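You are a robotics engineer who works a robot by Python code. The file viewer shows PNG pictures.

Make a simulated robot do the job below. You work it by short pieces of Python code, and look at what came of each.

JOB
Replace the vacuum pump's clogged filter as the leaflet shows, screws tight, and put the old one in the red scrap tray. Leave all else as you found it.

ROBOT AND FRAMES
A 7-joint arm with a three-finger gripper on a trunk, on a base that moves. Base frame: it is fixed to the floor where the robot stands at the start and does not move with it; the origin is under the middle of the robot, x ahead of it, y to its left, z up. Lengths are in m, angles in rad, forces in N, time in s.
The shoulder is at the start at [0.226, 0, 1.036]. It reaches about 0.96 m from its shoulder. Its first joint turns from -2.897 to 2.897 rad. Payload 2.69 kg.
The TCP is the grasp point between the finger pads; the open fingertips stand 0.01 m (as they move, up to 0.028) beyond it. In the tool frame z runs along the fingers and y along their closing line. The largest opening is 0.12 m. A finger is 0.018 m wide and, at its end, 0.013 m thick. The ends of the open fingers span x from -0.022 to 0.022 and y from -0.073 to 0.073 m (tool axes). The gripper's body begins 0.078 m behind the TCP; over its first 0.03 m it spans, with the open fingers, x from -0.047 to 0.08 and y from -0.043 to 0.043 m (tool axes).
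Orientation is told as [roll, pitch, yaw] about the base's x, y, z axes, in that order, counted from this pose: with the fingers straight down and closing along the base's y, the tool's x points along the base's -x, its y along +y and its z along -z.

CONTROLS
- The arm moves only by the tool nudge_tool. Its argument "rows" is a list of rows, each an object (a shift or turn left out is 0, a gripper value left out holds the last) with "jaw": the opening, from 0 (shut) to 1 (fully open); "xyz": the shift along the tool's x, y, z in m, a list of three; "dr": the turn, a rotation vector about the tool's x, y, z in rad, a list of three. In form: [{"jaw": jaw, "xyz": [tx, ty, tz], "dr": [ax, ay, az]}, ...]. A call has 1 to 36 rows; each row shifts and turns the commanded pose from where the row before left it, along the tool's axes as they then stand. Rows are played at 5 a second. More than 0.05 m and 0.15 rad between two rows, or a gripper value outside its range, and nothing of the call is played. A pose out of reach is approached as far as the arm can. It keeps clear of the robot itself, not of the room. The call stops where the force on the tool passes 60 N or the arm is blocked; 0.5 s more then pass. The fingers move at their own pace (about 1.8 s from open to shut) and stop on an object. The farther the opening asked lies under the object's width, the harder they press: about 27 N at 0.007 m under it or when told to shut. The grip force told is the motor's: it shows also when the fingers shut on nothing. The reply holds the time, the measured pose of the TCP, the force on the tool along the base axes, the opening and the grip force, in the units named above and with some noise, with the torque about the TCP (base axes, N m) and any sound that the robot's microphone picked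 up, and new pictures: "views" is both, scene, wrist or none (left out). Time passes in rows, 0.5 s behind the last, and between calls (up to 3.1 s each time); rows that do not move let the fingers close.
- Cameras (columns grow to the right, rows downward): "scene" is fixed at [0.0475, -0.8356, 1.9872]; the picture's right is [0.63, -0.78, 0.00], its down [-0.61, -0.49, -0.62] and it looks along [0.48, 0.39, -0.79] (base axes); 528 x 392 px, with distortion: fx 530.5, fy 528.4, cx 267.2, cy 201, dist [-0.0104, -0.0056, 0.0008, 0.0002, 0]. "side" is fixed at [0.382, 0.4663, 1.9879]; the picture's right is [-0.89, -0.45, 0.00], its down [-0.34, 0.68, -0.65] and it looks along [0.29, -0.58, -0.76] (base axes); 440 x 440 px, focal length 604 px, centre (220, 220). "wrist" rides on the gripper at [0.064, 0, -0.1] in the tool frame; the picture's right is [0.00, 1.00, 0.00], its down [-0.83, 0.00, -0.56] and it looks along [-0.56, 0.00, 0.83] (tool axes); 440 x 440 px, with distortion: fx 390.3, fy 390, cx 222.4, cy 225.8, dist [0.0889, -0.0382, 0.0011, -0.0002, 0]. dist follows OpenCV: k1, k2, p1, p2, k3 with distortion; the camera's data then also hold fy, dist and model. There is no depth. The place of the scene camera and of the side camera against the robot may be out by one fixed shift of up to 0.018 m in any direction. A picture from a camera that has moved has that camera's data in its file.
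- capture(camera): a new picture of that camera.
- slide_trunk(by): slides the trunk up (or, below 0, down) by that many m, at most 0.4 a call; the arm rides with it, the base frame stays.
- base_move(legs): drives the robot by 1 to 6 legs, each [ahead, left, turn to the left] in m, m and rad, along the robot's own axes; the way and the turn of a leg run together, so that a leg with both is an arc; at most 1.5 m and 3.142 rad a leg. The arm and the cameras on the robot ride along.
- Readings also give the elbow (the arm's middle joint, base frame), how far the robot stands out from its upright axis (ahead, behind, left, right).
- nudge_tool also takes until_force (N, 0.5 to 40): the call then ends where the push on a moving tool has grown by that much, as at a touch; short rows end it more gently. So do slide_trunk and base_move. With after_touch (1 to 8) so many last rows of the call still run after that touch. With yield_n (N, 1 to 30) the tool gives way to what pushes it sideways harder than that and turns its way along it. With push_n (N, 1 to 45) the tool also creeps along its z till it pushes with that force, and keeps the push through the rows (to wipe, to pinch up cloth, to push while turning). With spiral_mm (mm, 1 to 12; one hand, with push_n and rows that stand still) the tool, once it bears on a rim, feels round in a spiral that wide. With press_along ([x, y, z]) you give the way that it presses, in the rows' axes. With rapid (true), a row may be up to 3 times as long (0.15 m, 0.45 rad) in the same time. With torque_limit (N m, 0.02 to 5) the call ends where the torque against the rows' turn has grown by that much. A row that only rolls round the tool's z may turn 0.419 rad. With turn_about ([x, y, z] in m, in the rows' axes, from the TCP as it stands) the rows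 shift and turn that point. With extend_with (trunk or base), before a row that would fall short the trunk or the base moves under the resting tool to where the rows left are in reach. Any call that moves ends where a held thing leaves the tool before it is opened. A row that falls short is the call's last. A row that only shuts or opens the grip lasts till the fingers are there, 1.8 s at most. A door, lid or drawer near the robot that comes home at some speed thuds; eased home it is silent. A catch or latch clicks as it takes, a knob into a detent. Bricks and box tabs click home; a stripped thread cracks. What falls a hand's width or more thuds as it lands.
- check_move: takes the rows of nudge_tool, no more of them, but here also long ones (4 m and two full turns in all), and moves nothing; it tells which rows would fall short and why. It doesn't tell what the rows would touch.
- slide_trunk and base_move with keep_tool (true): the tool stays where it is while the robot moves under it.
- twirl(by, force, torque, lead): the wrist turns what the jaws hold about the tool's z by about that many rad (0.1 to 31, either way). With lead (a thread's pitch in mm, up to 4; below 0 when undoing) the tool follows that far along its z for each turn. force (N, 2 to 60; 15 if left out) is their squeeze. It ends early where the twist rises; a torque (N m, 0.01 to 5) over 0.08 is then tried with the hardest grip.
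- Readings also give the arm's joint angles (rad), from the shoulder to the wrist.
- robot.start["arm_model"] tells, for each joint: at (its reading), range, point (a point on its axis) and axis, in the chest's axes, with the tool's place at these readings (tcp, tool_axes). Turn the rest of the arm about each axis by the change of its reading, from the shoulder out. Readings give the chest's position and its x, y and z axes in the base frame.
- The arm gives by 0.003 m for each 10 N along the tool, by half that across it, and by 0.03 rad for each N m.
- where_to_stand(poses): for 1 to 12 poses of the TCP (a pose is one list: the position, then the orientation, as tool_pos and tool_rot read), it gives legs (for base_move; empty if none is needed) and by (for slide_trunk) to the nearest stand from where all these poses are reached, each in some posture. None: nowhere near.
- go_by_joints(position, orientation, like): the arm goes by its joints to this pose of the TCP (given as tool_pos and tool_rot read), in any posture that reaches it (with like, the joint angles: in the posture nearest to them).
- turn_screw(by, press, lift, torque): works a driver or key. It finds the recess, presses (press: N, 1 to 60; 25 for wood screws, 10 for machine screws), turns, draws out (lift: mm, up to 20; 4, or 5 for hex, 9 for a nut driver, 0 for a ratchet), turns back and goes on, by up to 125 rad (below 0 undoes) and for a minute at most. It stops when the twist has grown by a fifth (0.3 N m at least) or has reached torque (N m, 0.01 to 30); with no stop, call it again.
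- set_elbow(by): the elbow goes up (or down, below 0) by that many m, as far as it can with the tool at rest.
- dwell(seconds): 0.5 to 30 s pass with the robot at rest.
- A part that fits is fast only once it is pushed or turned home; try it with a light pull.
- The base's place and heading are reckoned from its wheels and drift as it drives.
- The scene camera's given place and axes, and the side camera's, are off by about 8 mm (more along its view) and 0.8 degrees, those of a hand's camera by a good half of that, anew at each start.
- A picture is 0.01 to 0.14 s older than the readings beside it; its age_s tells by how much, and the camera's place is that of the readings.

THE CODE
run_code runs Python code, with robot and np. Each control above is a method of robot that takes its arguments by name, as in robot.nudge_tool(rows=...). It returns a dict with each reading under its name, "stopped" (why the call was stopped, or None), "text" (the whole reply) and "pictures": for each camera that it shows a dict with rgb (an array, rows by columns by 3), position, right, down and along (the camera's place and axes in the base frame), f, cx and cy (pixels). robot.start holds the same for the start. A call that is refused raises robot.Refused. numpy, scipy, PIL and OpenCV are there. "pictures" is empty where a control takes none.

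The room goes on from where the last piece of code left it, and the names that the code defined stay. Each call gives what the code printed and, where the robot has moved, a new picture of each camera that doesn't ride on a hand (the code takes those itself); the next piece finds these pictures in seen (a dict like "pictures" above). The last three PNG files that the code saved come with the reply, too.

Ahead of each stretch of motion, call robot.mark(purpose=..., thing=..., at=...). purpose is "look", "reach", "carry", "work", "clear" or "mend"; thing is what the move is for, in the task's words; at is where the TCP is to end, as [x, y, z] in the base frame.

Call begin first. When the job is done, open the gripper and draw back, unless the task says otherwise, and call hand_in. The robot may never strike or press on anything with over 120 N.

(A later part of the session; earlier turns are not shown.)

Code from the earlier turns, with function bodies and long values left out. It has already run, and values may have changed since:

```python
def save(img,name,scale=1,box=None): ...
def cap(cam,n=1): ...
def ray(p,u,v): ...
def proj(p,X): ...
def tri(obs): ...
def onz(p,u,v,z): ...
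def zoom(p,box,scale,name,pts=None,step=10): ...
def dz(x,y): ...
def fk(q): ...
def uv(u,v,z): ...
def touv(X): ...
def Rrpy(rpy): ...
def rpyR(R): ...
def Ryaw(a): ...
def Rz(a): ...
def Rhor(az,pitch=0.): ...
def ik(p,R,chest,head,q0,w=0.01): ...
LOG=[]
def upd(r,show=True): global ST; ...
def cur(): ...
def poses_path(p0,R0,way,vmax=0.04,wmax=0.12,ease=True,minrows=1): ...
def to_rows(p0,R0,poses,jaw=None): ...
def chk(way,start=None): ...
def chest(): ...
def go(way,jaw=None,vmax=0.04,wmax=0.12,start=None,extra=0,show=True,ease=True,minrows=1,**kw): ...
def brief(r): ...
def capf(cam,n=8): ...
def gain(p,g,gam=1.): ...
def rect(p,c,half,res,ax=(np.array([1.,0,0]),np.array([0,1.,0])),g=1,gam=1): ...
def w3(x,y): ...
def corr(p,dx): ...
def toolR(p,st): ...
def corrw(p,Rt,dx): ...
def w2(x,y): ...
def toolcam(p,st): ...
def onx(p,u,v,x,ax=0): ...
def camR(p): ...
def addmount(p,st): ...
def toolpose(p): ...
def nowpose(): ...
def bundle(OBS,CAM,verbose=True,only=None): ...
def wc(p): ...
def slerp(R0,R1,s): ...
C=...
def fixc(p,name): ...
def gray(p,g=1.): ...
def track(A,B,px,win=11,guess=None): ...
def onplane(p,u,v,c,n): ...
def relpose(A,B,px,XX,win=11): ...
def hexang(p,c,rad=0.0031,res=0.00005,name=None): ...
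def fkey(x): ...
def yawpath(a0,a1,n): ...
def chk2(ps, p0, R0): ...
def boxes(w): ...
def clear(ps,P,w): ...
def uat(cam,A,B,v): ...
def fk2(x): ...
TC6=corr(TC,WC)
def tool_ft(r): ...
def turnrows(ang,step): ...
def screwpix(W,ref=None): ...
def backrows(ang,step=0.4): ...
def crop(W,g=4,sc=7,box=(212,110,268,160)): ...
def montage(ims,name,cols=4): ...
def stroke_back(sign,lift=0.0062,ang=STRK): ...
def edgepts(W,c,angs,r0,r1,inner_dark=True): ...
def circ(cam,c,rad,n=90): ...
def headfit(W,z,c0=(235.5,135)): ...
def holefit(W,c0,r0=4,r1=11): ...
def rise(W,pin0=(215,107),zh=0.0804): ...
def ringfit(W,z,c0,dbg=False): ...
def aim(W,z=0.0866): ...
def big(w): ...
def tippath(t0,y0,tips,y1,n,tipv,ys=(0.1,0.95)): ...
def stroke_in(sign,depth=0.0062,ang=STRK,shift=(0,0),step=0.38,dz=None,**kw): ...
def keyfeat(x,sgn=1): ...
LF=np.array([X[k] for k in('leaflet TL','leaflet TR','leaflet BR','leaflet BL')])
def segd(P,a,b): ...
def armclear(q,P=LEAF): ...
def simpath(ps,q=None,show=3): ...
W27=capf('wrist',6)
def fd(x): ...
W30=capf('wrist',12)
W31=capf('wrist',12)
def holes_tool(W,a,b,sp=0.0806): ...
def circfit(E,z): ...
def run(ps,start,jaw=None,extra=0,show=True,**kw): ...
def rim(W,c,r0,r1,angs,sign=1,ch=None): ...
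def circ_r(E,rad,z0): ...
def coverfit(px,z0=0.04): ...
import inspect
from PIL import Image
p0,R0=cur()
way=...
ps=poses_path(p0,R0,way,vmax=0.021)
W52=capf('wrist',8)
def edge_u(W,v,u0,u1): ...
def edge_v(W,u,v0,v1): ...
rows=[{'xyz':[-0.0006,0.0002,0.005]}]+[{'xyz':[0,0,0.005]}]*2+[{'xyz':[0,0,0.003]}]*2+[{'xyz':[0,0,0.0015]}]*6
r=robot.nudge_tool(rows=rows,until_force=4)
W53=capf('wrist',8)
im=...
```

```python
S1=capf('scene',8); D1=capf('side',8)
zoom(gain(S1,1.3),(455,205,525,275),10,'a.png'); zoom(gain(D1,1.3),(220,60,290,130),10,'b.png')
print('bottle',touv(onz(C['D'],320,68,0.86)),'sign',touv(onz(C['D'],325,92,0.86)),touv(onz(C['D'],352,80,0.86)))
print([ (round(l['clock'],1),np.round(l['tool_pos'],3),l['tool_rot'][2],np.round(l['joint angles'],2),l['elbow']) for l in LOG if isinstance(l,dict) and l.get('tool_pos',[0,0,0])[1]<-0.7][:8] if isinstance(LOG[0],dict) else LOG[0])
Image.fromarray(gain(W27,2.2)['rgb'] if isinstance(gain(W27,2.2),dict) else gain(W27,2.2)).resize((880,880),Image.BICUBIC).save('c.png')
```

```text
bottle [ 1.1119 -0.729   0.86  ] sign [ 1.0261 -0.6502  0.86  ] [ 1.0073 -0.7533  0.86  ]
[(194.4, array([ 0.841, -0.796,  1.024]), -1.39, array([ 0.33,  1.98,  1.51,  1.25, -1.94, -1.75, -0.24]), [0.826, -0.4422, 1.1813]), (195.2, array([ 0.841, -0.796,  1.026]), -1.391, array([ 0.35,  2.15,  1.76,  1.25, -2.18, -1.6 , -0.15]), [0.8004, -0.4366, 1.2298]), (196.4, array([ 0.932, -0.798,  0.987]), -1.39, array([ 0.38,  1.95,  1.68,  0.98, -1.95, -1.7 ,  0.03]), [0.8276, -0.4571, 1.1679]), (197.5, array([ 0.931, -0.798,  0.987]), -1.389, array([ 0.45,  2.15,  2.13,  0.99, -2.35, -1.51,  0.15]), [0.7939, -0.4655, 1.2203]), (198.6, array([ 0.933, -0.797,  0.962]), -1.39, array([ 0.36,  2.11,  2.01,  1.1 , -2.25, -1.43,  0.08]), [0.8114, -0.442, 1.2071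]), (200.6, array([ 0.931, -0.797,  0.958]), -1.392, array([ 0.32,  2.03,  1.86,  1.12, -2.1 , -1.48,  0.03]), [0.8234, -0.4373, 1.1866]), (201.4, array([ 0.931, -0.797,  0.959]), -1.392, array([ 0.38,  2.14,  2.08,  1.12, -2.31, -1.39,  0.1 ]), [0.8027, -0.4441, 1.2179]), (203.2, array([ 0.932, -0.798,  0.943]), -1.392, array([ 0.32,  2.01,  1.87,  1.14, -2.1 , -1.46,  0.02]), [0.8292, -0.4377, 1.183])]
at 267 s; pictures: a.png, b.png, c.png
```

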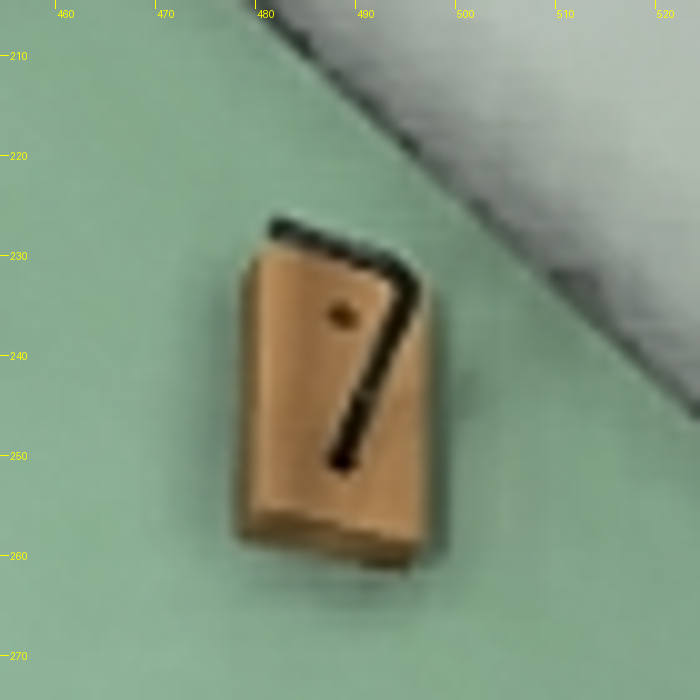

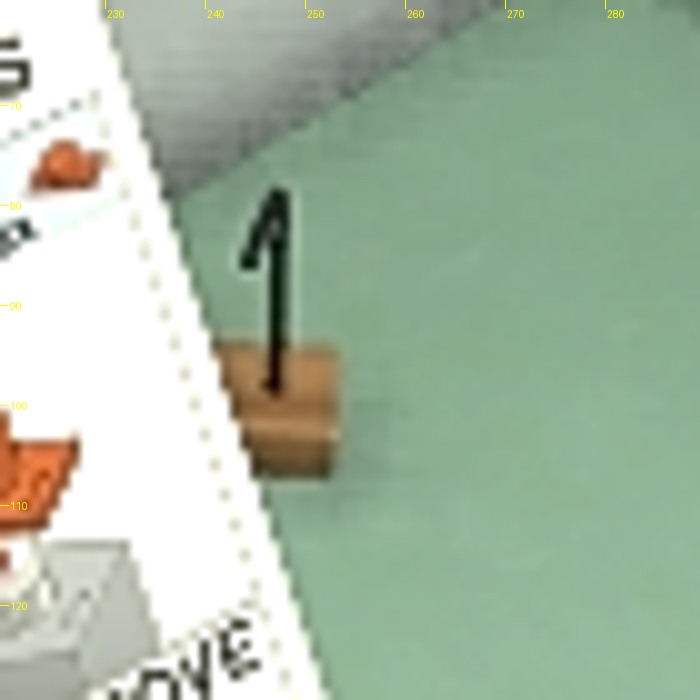

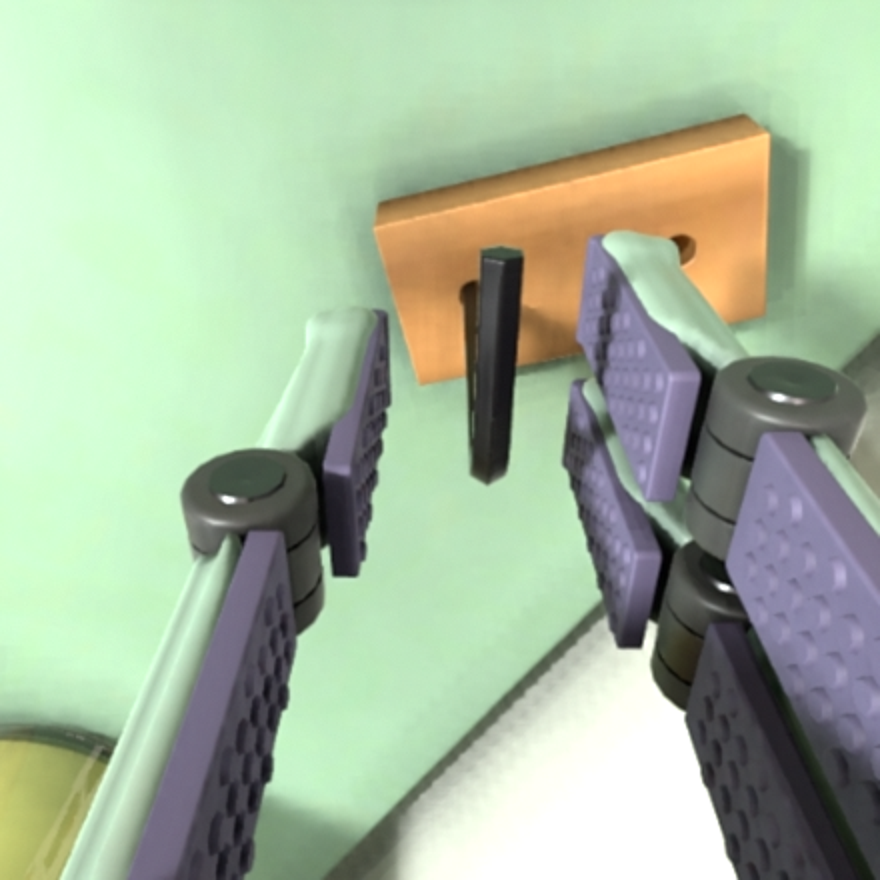

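```python
print([j['range'] for j in robot.start['arm_model']['joints']] if 'joints' in robot.start['arm_model'] else robot.start['arm_model'])
E=tri([(C['S'],481.5,227.2),(C['D'],244.2,86.0)]); K=tri([(C['S'],495.5,232.2),(C['D'],247.6,79.3)]); H=tri([(C['S'],488.7,251),(C['D'],246.8,98.5)])
print(E,K,H)
w=wc(W27)
print(toolpose(W27))
for nm,(u,v),z in [('end',(251,126),0.9505),('corner',(244.5,238),0.953),('hole',(236,147),0.874)]:
    print(nm,onz(w,u,v,z))
```

```text
{'at': [-0.28205, 2.06507, 0.93864, 2.03924, -2.31815, -1.82352, -2.02144], 'range': [[-2.86234, 2.86234], [-1.15192, 2.16421], [-2.56563, 2.56563], [0.03491, 2.56563], [-2.86234, 2.86234], [-2.00713, 2.00713], [-3.00197, 3.00197]], 'point': [[0.1, 0.0, 0.1], [0.1, 0.0, 0.0], [0.1913, 0.0265, 0.0512], [0.4028, 0.0581, 0.1891], [0.3801, -0.0482, 0.2412], [0.2769, -0.2616, 0.3023], [0.2769, -0.2615, 0.2323]], 'axis': [[0.0, 0.0, -1.0], [0.2783, -0.9605, 0.0], [0.8455, 0.245, 0.4744], [0.532, -0.4611, -0.7102], [-0.4217, -0.8716, 0.25], [-0.9002, 0.4355, -0.0001], [0.0002, 0.0001, -1.0]], 'slides': [False, False, False, False, False, False, False], 'tcp': [0.2769, -0.2615, 0.0669], 'tool_axes': [[-1.0, 0.0, -0.0002], [0.0, 1.0, 0.0001], [0.0002, 0.0001, -1.0]]}
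(array([ 0.9245, -0.7677,  0.9489]), [0.000798741455503402, 0.0007987414555036692]) (array([ 0.9296, -0.799 ,  0.9496]), [0.00034701150671614695, 0.0003470115067161439]) (array([ 0.9321, -0.8075,  0.8751]), [0.0006415463481821956, 0.0006415463481820908])
(array([ 0.9318, -0.7961,  0.9424]), array([[-0.1785,  0.9839,  0.0061],
       [ 0.9826,  0.1786, -0.0502],
       [-0.0505, -0.003 , -0.9987]]))
end [ 0.9255 -0.7641  0.9505]
corner [ 0.9309 -0.7942  0.953 ]
hole [ 0.933  -0.8046  0.874 ]
at 267 s; pictures: none, as the robot has not moved
```

```python
from scipy.spatial.transform import Rotation as Rot
p0,R0=cur()
yG=1.64
dk=np.array([0.0021,-0.0091,-0.077]); dk/=np.linalg.norm(dk)
def Rtilt(yaw,d):
    R=Ryaw(yaw); z=R[:,2]; ax=np.cross(z,d); s=np.linalg.norm(ax)
    return Rot.from_rotvec(ax/s*np.arcsin(s)).as_matrix()@R
RG=Rtilt(yG,dk)
cornerK=np.array([0.9311,-0.7955,0.9522])   # axis crossing of both legs
pG=cornerK-RG@np.array([0.0065,0,-0.0055])
print(pG,touv(pG),rpyR(RG))
hover=pG-0.052*RG[:,2]
ys=[-1.905,-1.80,-1.0,0.0,0.9,1.45]
P=[p0+np.array([0,0,0.022]),uv(0.825,0.125,1.058),uv(0.845,-0.03,1.065),uv(0.875,-0.24,1.06),uv(0.955,-0.41,1.04),uv(1.07,-0.452,1.02)]
way=[(p,Ryaw(y)) for p,y in zip(P,ys)]+[(hover,RG)]
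ps=poses_path(p0,R0,way,vmax=0.04,wmax=0.14)
print(len(ps)); print(chk2(ps,p0,R0))
simpath(ps,show=2)
print(clear(ps,LF,0.06))
```

```text
[ 0.9308 -0.7897  0.946 ] [ 1.142  -0.4312  0.946 ] [-0.019   0.1192  1.6389]
28
28 every row is in reach
None
0 [-1.66  1.88  1.05  2.14 -2.12 -1.81  1.28] 0.0 elb [0.483 0.211 1.164] tcp [0.823 0.143 1.032] clr 0.231
2 [-1.66  2.01  0.99  2.16 -2.27 -1.75  0.95] 0.0 elb [0.49  0.192 1.211] tcp [0.828 0.097 1.061] clr 0.238
4 [-1.67  2.15  0.95  2.22 -2.39 -1.63  0.61] 0.0 elb [0.498 0.167 1.252] tcp [0.835 0.044 1.064] clr 0.231
6 [-1.55  2.16  0.9   2.26 -2.43 -1.61  0.16] 0.0 elb [0.533 0.172 1.258] tcp [ 0.842 -0.01   1.065] clr 0.221
8 [-1.36  2.16  0.88  2.28 -2.45 -1.61 -0.33] 0.0 elb [0.587 0.179 1.259] tcp [ 0.849 -0.067  1.065] clr 0.212
10 [-1.12  2.16  0.88  2.28 -2.45 -1.61 -0.84] 0.001 elb [0.654 0.174 1.259] tcp [ 0.854 -0.125  1.064] clr 0.204
12 [-0.86  2.16  0.94  2.24 -2.41 -1.61 -1.32] 0.0 elb [0.727 0.149 1.257] tcp [ 0.861 -0.184  1.062] clr 0.193
14 [-0.6   2.16  1.03  2.16 -2.35 -1.61 -1.74] 0.0 elb [0.79  0.109 1.255] tcp [ 0.875 -0.24   1.06 ] clr 0.176
16 [-0.37  2.16  1.15  2.05 -2.28 -1.62 -2.1 ] 0.0 elb [0.837 0.059 1.252] tcp [ 0.897 -0.296  1.056] clr 0.152
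18 [-0.16  2.16  1.28  1.91 -2.22 -1.61 -2.4 ] 0.0 elb [0.869 0.005 1.249] tcp [ 0.922 -0.351  1.05 ] clr 0.134
20 [ 0.01  2.16  1.4   1.75 -2.18 -1.6  -2.65] 0.0 elb [ 0.888 -0.044  1.245] tcp [ 0.948 -0.399  1.042] clr 0.13
22 [ 0.16  2.16  1.54  1.56 -2.16 -1.6  -2.84] 0.0 elb [ 0.898 -0.089  1.239] tcp [ 0.988 -0.438  1.034] clr 0.126
24 [ 0.29  2.11  1.67  1.31 -2.12 -1.62 -2.96] 0.0 elb [ 0.909 -0.126  1.221] tcp [ 1.054 -0.455  1.024] clr 0.092
26 [ 0.25  2.13  1.81  1.23 -2.17 -1.47 -3.  ] 0.001 elb [ 0.909 -0.114  1.222] tcp [ 1.121 -0.433  1.004] clr 0.062
27 [ 0.24  2.13  1.84  1.21 -2.18 -1.42 -3.  ] 0.0 elb [ 0.91  -0.11   1.221] tcp [ 1.139 -0.426  0.998] clr 0.055
[169 190 193 197 203 212 222 236 251 243 222 203 184 165 148 132 118 107 101 100 102 105 105 104 103  92  76  68]
at 267 s; pictures: scene, side
```

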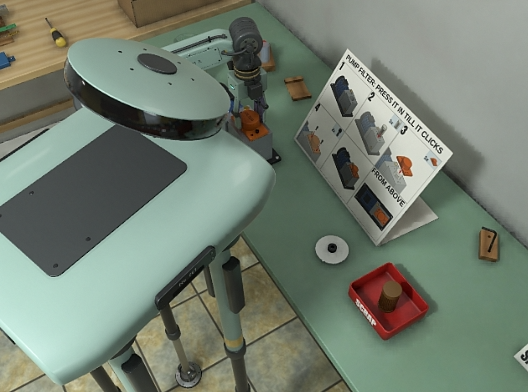

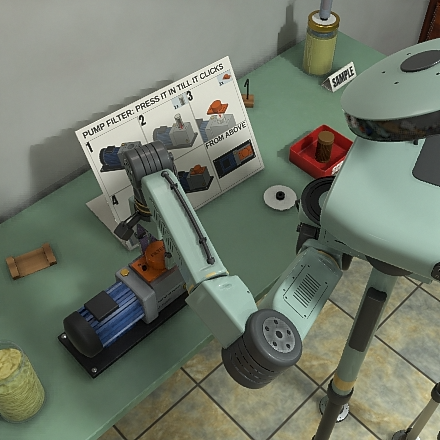

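```python
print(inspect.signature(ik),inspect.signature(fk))
for l in LOG:
    if l['tool_pos'][1]<-0.7: print(np.round(l['tool_pos'],3),l['elbow'][2],round(float(np.ravel(armclear(np.array(l['joint angles'])))[0]),3), l['joint angles'][6])
for yG in (1.64,1.55):
    RG=Rtilt(yG,dk); pG=cornerK-RG@np.array([0.0065,0,-0.0055])
    for q in ([0.25,2.13,1.84,1.21,-2.18,-1.42,-2.95],[0.2,2.0,1.7,1.2,-2.0,-1.42,-2.95],[0.2,1.85,1.5,1.2,-1.8,-1.5,-2.95]):
        simpath([(pG,RG)],q=np.array(q),show=1)
```

```text
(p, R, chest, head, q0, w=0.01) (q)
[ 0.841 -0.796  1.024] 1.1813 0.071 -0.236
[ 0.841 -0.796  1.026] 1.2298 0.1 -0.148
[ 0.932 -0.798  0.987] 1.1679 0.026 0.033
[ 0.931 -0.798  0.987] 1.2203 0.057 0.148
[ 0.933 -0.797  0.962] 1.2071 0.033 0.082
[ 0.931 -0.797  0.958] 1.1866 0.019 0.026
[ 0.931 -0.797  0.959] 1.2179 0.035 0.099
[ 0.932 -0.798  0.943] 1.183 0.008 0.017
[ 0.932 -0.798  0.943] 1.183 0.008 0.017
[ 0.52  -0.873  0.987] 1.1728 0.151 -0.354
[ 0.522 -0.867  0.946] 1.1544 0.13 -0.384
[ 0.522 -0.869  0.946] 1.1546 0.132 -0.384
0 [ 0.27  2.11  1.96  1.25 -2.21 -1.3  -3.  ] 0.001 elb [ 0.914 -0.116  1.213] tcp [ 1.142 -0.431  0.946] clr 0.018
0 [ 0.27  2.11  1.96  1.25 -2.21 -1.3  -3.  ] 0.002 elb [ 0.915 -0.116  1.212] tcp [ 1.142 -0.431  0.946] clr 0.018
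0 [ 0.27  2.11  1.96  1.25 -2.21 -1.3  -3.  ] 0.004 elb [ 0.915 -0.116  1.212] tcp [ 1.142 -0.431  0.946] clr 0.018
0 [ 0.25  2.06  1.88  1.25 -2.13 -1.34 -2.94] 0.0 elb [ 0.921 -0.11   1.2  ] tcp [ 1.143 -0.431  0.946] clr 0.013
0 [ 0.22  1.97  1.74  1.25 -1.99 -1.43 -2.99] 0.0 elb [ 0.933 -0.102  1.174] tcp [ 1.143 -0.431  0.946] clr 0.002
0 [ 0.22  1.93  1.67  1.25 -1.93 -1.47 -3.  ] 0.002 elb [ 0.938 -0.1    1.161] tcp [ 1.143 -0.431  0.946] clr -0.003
at 267 s; pictures: none, as the robot has not moved
```

```python
robot.mark(purpose='clear',thing='filter cover',at=[0.8234,-0.1414,1.012])
r=robot.nudge_tool(rows=[{'xyz':[0,0,0.0007]},{'jaw':0.56}]); upd(r,show=False); print(r['text'])
W54=capf('wrist',8)
def G(W,g=2.2):
    x=gain(W,g); return x['rgb'] if isinstance(x,dict) else x
Image.fromarray(np.hstack([G(W30),G(W54)])).resize((1760,880),Image.BICUBIC).save('cmp.png')
print(track(W30,W54,[(247,165),(243,250),(300,51),(248,54),(239,277),(116,4),(380,4)]))
```

```text
clock: 268.1
tool_pos: [0.8231, -0.1428, 1.0146]
tool_rot: [-0.001, 0.001, -1.904]
wrist_force: [-0.8, 1.4, 0.4]
ft_torque: [0.02, 0.0, 0.02]
gripper_width: 0.0673
grasp_force: 0.1
joint angles: [-1.662, 1.857, 1.082, 2.169, -2.094, -1.787, 1.271]
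elbow: [0.5239, 0.0407, 1.154]
joints allow a turn about the tool's z of: [1.745, -0.524]
trunk travel left (down, up): [-0.616, -0.003]
robot x, y, heading: [0.2983, -0.3031, 0.002]
stands out: [0.581, 0.306, 0.418, 0.306]
chest position: [0.4264, -0.3026, 1.0389]
chest axes: [[1.0, 0.0026, 0.0], [-0.0026, 1.0, 0.0], [0.0, 0.0, 1.0]]
[[246.0978 160.965    0.003 ]
 [242.2361 244.8456   0.0073]
 [298.8197  49.8623   0.0796]
 [247.6076  54.4031   0.2026]
 [237.3674 272.5512   0.0557]
 [117.9321   4.0041   0.0234]
 [376.9138   4.0304   0.0111]]
at 268 s; pictures: scene, side, cmp.png
```

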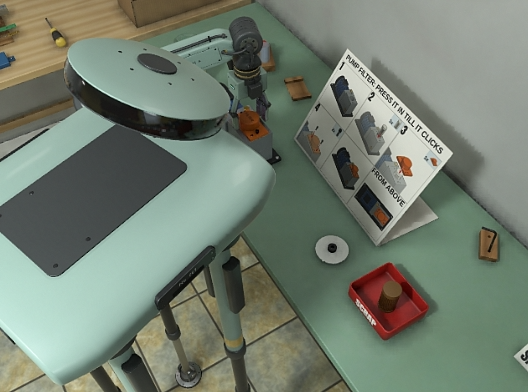

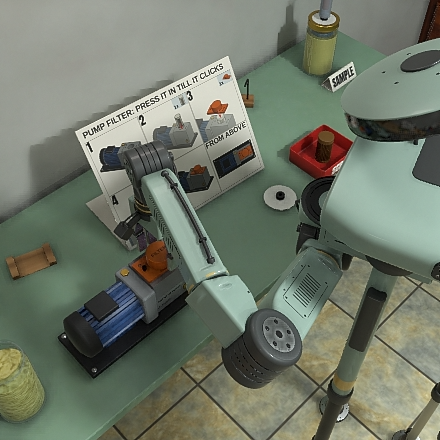

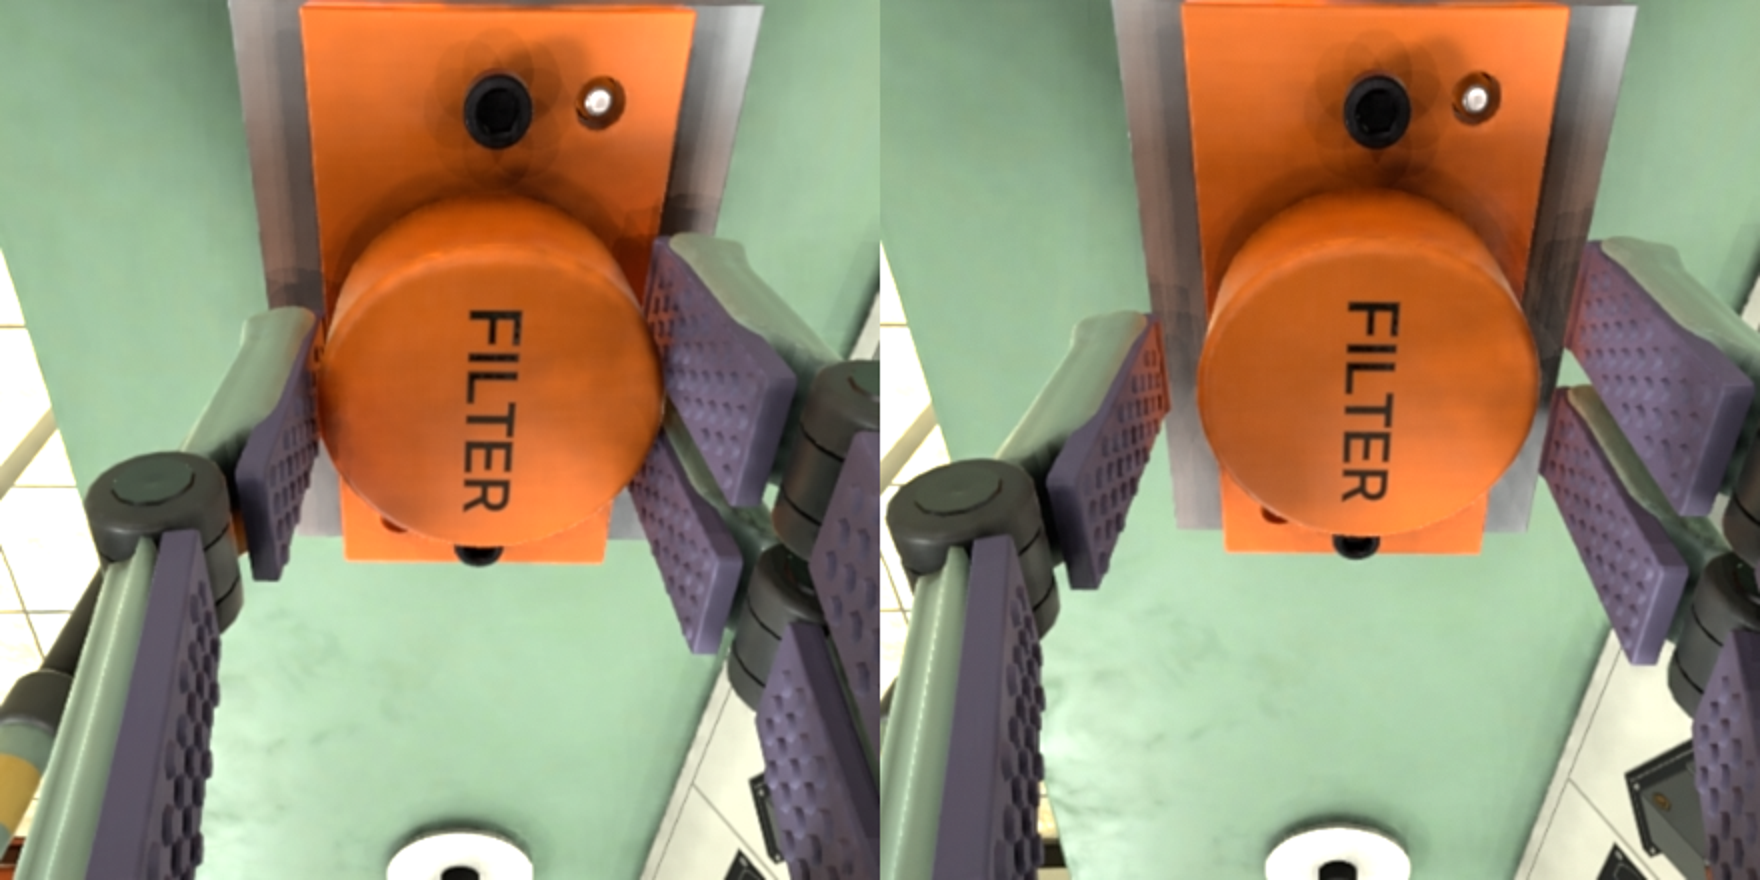

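```python
p0,R0=cur()
yG=1.60
RG=Rtilt(yG,dk); pG=cornerK-RG@np.array([0.0065,0,-0.0055])
hover=pG-0.052*RG[:,2]
ys=[-1.904,-1.82,-1.05,-0.08,0.8,1.38]
P=[p0+np.array([0,0,0.022]),uv(0.825,0.125,1.058),uv(0.845,-0.03,1.065),uv(0.875,-0.24,1.06),uv(0.955,-0.41,1.04),uv(1.07,-0.452,1.02)]
way=[(p,Ryaw(y)) for p,y in zip(P,ys)]+[(hover,RG)]
ps=poses_path(p0,R0,way,vmax=0.04,wmax=0.14)
rows=to_rows(p0,R0,ps)
for i,rw in enumerate(rows):
    if i>=4: rw['jaw']=float(max(0.26,0.56-0.03*(i-3)))
print(len(rows),robot.check_move(rows=rows)['text'])
robot.mark(purpose='reach',thing='hex key',at=[float(x) for x in pG])
r=robot.nudge_tool(rows=rows); upd(r,show=False); print(r['text'])
print('err',(np.array(r['tool_pos'])-hover)*1000,'clr',armclear(np.array(r['joint angles'])))
W55=capf('wrist',8)
Image.fromarray(G(W55)).resize((880,880),Image.BICUBIC).save('c.png')
```

```text
28 every row is in reach
clock: 274.7
tool_pos: [0.9259, -0.7836, 0.9993]
tool_rot: [-0.027, 0.12, 1.596]
wrist_force: [0.4, 0.0, 0.5]
ft_torque: [0.02, 0.0, -0.02]
gripper_width: 0.0305
grasp_force: 0.0
joint angles: [0.216, 2.046, 1.702, 1.223, -2.049, -1.494, -3.016]
elbow: [0.8358, -0.403, 1.201]
joints allow a turn about the tool's z of: [5.934, 0.0]
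trunk travel left (down, up): [-0.616, -0.003]
robot x, y, heading: [0.2983, -0.3031, 0.002]
stands out: [0.664, 0.306, 0.306, 0.555]
chest position: [0.4264, -0.3027, 1.0389]
chest axes: [[1.0, 0.0026, 0.0], [-0.0026, 1.0, 0.0], [0.0, 0.0, 1.0]]
err [-3.7617 -0.0075  1.7057] clr 0.048
at 275 s; pictures: scene, side, c.png
```

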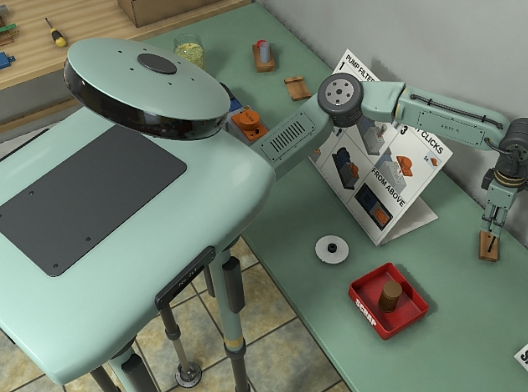

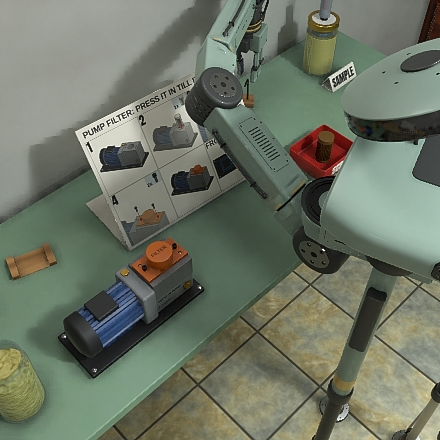

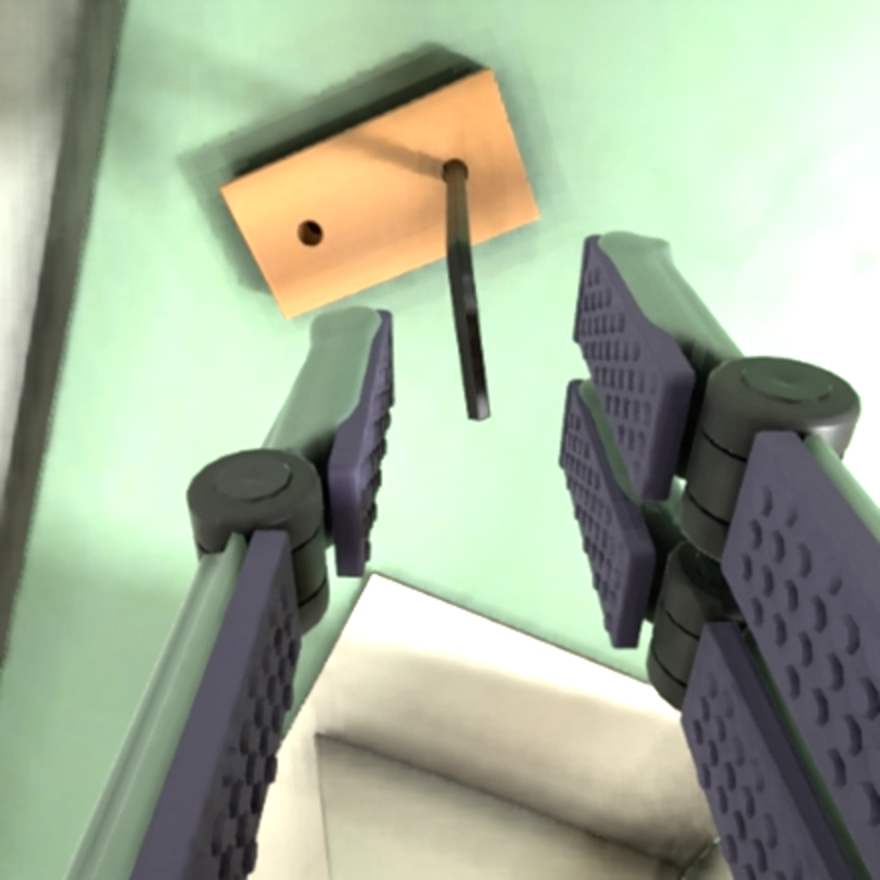

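```python
zoom(gain(W55,3.0),(205,70,265,220),6,'a.png')
zoom(gain(W27,3.0),(215,110,275,255),6,'b.png')
p,R=toolpose(W55); print(p,rpyR(R))
for nm,Xw in [('corner',cornerK),('end',[0.9255,-0.7641,0.949]),('hole',[0.933,-0.8046,0.874])]:
    print(nm,proj(wc(W55),np.array(Xw)), R.T@(np.array(Xw)-p))
```

```text
[ 0.9262 -0.7823  0.999 ] [-0.0271  0.123   1.5931]
corner [[230.5637 136.6939]] [ 0.0075 -0.0033  0.0482]
end [[239.9105 208.2683]] [-0.0242  0.0015  0.0474]
hole [[228.4785  84.7955]] [ 0.0069 -0.0029  0.127 ]
at 275 s; pictures: a.png, b.png
```

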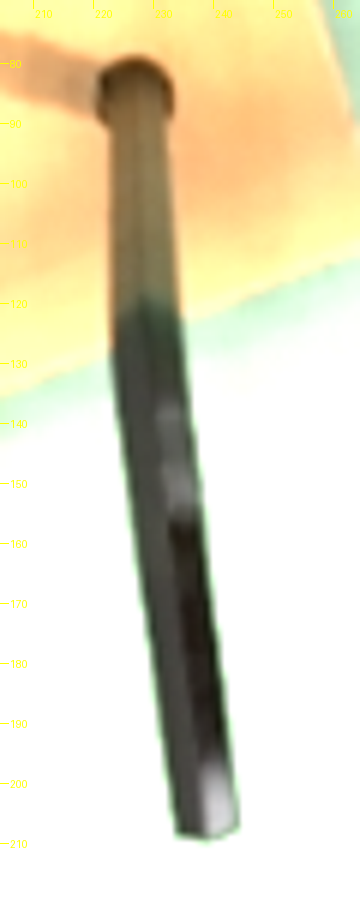

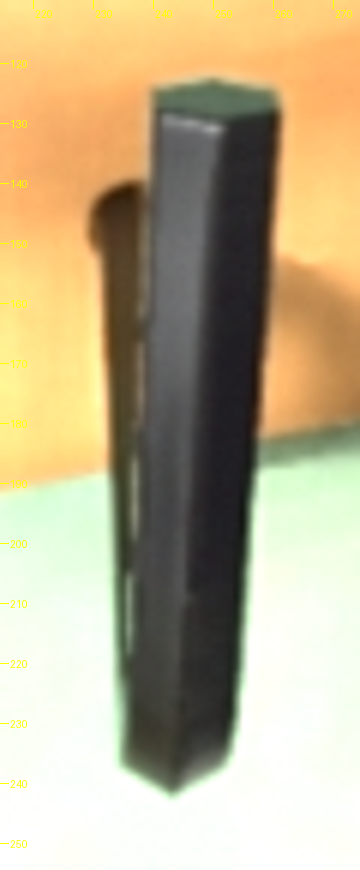

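```python
wa,wb=wc(W27),wc(W55)
A={'c1':(187.5,113.5),'c2':(384.7,66),'c3':(383,157),'c4':(209.5,191.5),'h2':(340.5,124.5),'end':(248.6,126.0)}
zoom(gain(W27,2.2),(175,45,400,205),5,'a.png'); zoom(gain(W55,2.2),(100,20,285,170),6,'b.png')
```

```text
at 275 s; pictures: a.png, b.png
```

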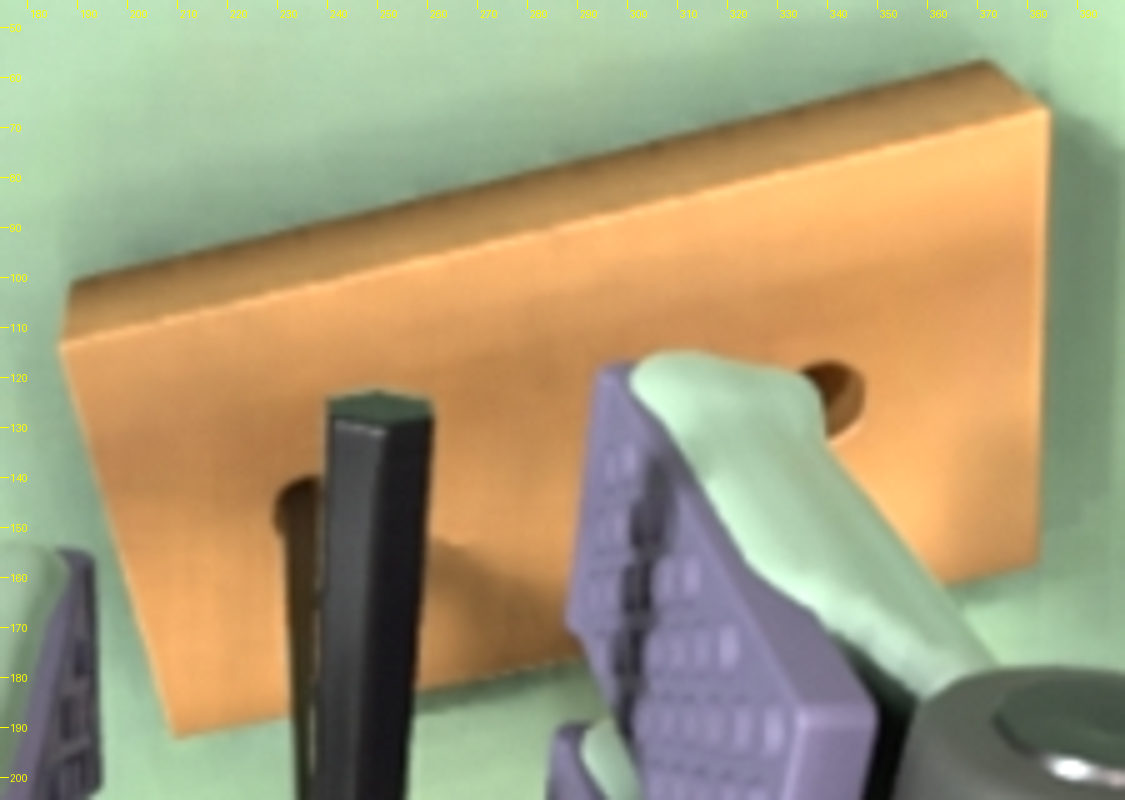

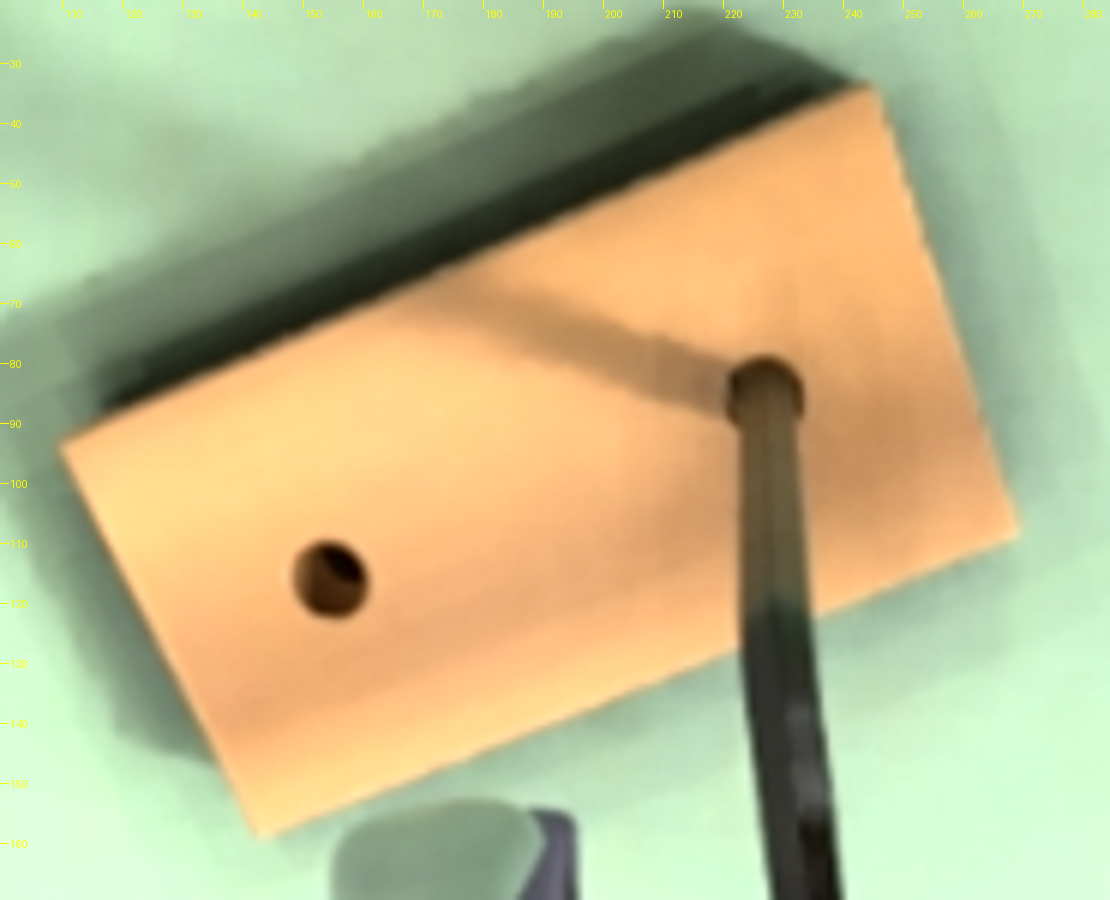

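```python
from scipy.optimize import least_squares
pa=np.array([(186.4,113.2),(384.6,66),(382.6,157.3),(209.2,192.2),(339.5,124.8),(236.5,147.3),(247.6,130.2)])
pb=np.array([(269.8,108.3),(142.6,159.5),(109.2,93.5),(245.2,32.8),(154.6,116.0),(227.0,85.0),(239.3,209.5)])
def shifted(w,d):
    x=dict(w); x['position']=w['position']+d; return x
def res(x):
    w2=shifted(wa,x); out=[]
    for a,b in zip(pa,pb):
        X,_=tri([(w2,*a),(wb,*b)]); out+=list(proj(w2,X)[0]-a)+list(proj(wb,X)[0]-b)
    return np.r_[out,x*400]
s=least_squares(res,np.zeros(3),x_scale=0.001); print(s.x,np.abs(s.fun).max())
w2=shifted(wa,s.x); p,R=toolpose(W55)
Xs=[tri([(w2,*a),(wb,*b)])[0] for a,b in zip(pa,pb)]
for X_ in Xs: print(X_.round(4),(R.T@(X_-p)).round(4))
hT=R.T@(Xs[5]-p); eT=R.T@(Xs[6]-p)
d=eT-hT; print(d,np.linalg.norm(d))
lat=np.hypot(d[0],d[1]); L=np.sqrt(d@d-0.0312**2); print('len above hole',L,'lean in plane',np.degrees(np.arctan2(lat,-d[2])-np.arctan2(0.0312,L)))
# centre line of long leg
for v,(a,b) in [(95,(215,240)),(105,(215,240)),(115,(215,240)),(130,(215,242)),(145,(218,244)),(160,(220,246)),(180,(222,248)),(200,(226,252))]:
    g=W55['f32'][v,a:b].sum(1); bg=(g[0]+g[-1])/2; wv=np.clip((bg-g)/(bg-g.min()),0,0.55); wv[wv<0.2]=0; print(v,round(a+(wv*np.arange(b-a)).sum()/wv.sum(),2))
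print(proj(TC6,np.array([hT+[0,0,-z] for z in (0.01,0.03,0.05,0.07)])))
```

```text
[0.0005 0.0002 0.0001] 0.9793326798782118
[ 0.9094 -0.7933  0.8749] [-0.0047  0.0203  0.124 ]
[ 0.9824 -0.7603  0.8753] [-0.0358 -0.0535  0.1218]
[ 0.999  -0.7968  0.8746] [ 0.0007 -0.0691  0.1274]
[ 0.9257 -0.8299  0.8744] [0.0319 0.005  0.1294]
[ 0.9745 -0.786   0.8745] [-0.0106 -0.0449  0.1254]
[ 0.9338 -0.8045  0.8742] [ 0.0068 -0.0037  0.1267]
[ 0.9256 -0.7647  0.9515] [-0.0233  0.0014  0.045 ]
[-0.0302  0.0051 -0.0817] 0.08726273515103072
len above hole 0.08149444733255717 lean in plane -0.40542718639210035
95 228.08
105 227.99
115 228.49
130 229.25
145 231.0
160 232.94
180 235.5
200 238.05
[[227.2528  89.9783]
 [227.7874 101.1563]
 [228.4221 114.4023]
 [229.1886 130.3546]]
at 275 s; pictures: none, as the robot has not moved
```

```python
rows=[{'xyz':[0,-0.002,0.012]},{'xyz':[0,-0.001,0.018]},{'xyz':[0,0,0.016],'jaw':0.22},{'xyz':[0,0,0.0075]}]
print(robot.check_move(rows=rows)['text'])
r=robot.nudge_tool(rows=rows); upd(r,show=False); print(r['text'])
print('clr',armclear(np.array(r['joint angles'])))
W56=capf('wrist',8)
p,R=toolpose(W56)
print([ (R.T@(X_-p)).round(4) for X_ in Xs[5:]], proj(wc(W56),np.array(Xs)))
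zoom(gain(W56,2.2),(90,60,330,330),4,'c.png')
```

```text
every row is in reach
clock: 276.0
tool_pos: [0.9312, -0.7899, 0.9449]
tool_rot: [-0.027, 0.118, 1.594]
wrist_force: [-0.8, -0.3, -0.1]
ft_torque: [-0.02, 0.05, -0.01]
gripper_width: 0.0267
grasp_force: 0.1
joint angles: [0.232, 2.009, 1.796, 1.251, -2.046, -1.389, -3.014]
elbow: [0.8378, -0.4088, 1.1844]
joints allow a turn about the tool's z of: [5.934, 0.0]
trunk travel left (down, up): [-0.616, -0.003]
robot x, y, heading: [0.2983, -0.3031, 0.002]
stands out: [0.671, 0.306, 0.306, 0.561]
chest position: [0.4264, -0.3026, 1.0389]
chest axes: [[1.0, 0.0026, -0.0001], [-0.0026, 1.0, 0.0], [0.0001, 0.0, 1.0]]
clr 0.007
[array([0.0061, 0.0015, 0.0719]), array([-0.0242,  0.0066, -0.0097])] [[293.0688 147.8702]
 [134.9354 207.7196]
 [ 92.0852 130.0334]
 [264.3672  56.1481]
 [149.1503 156.8274]
 [240.3885 119.7928]
 [263.8193 304.5254]]
at 276 s; pictures: scene, side, c.png
```

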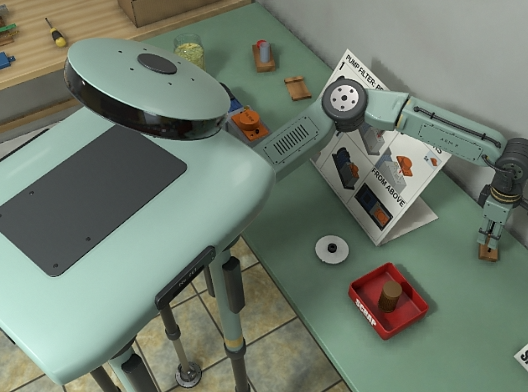

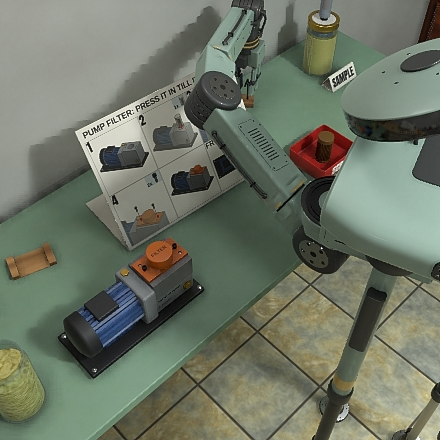

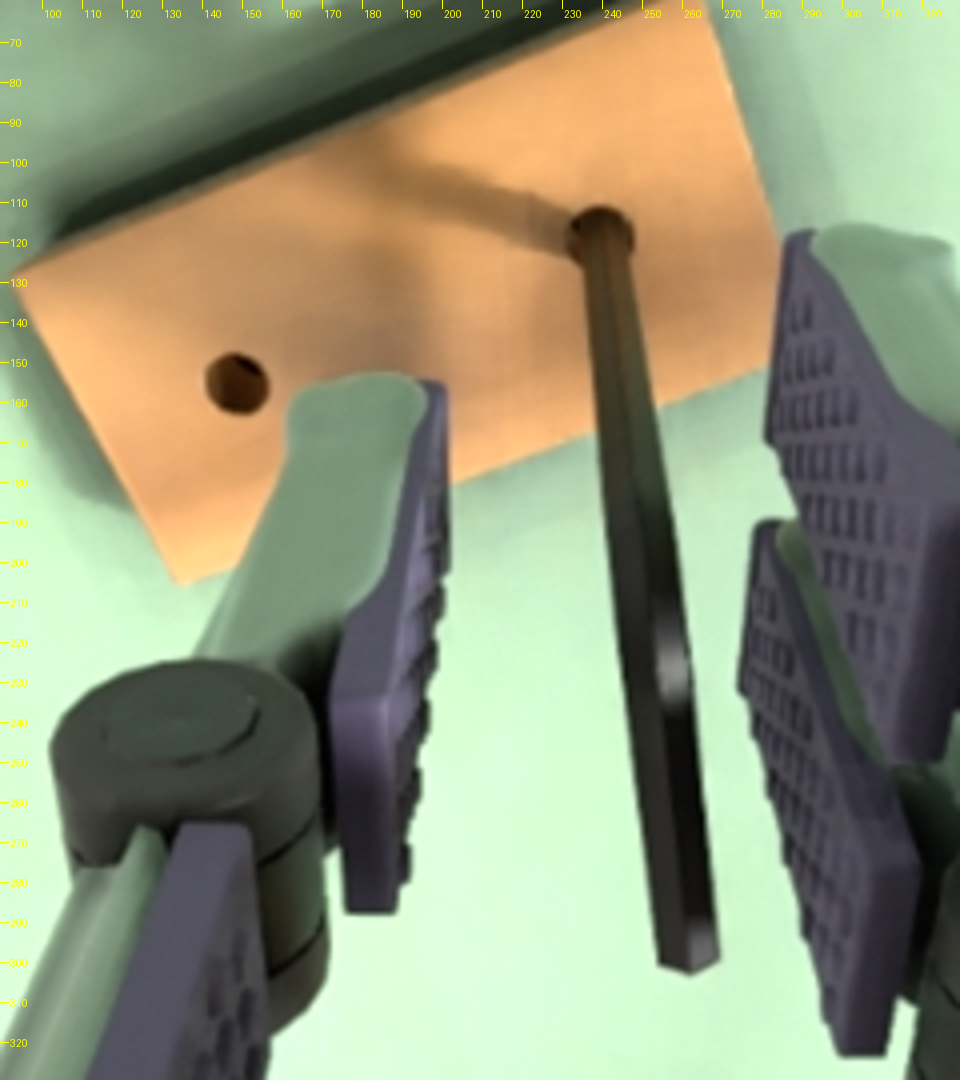

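```python
r=robot.nudge_tool(rows=[{'xyz':[0,0.001,0],'jaw':0.14},{'jaw':0.0},{}]); upd(r,show=False); print(r['text'])
print('clr',armclear(np.array(r['joint angles'])))
W57=capf('wrist',8)
zoom(gain(W57,2.2),(90,60,330,330),4,'c.png')
```

```text
clock: 277.7
tool_pos: [0.931, -0.7903, 0.9456]
tool_rot: [-0.026, 0.119, 1.594]
wrist_force: [0.0, -0.4, 0.3]
mean force: [-0.2, -0.09, 0.09]
ft_torque: [0.01, 0.01, 0.0]
gripper_width: 0.0051
grasp_force: 25.3
joint angles: [0.234, 2.021, 1.813, 1.258, -2.063, -1.377, -3.014]
elbow: [0.8404, -0.4104, 1.1873]
joints allow a turn about the tool's z of: [6.109, 0.0]
trunk travel left (down, up): [-0.616, -0.003]
robot x, y, heading: [0.2983, -0.3031, 0.002]
stands out: [0.669, 0.306, 0.306, 0.561]
chest position: [0.4264, -0.3026, 1.0389]
chest axes: [[1.0, 0.0026, 0.0], [-0.0026, 1.0, 0.0], [0.0, 0.0, 1.0]]
clr 0.008
at 278 s; pictures: scene, side, c.png
```

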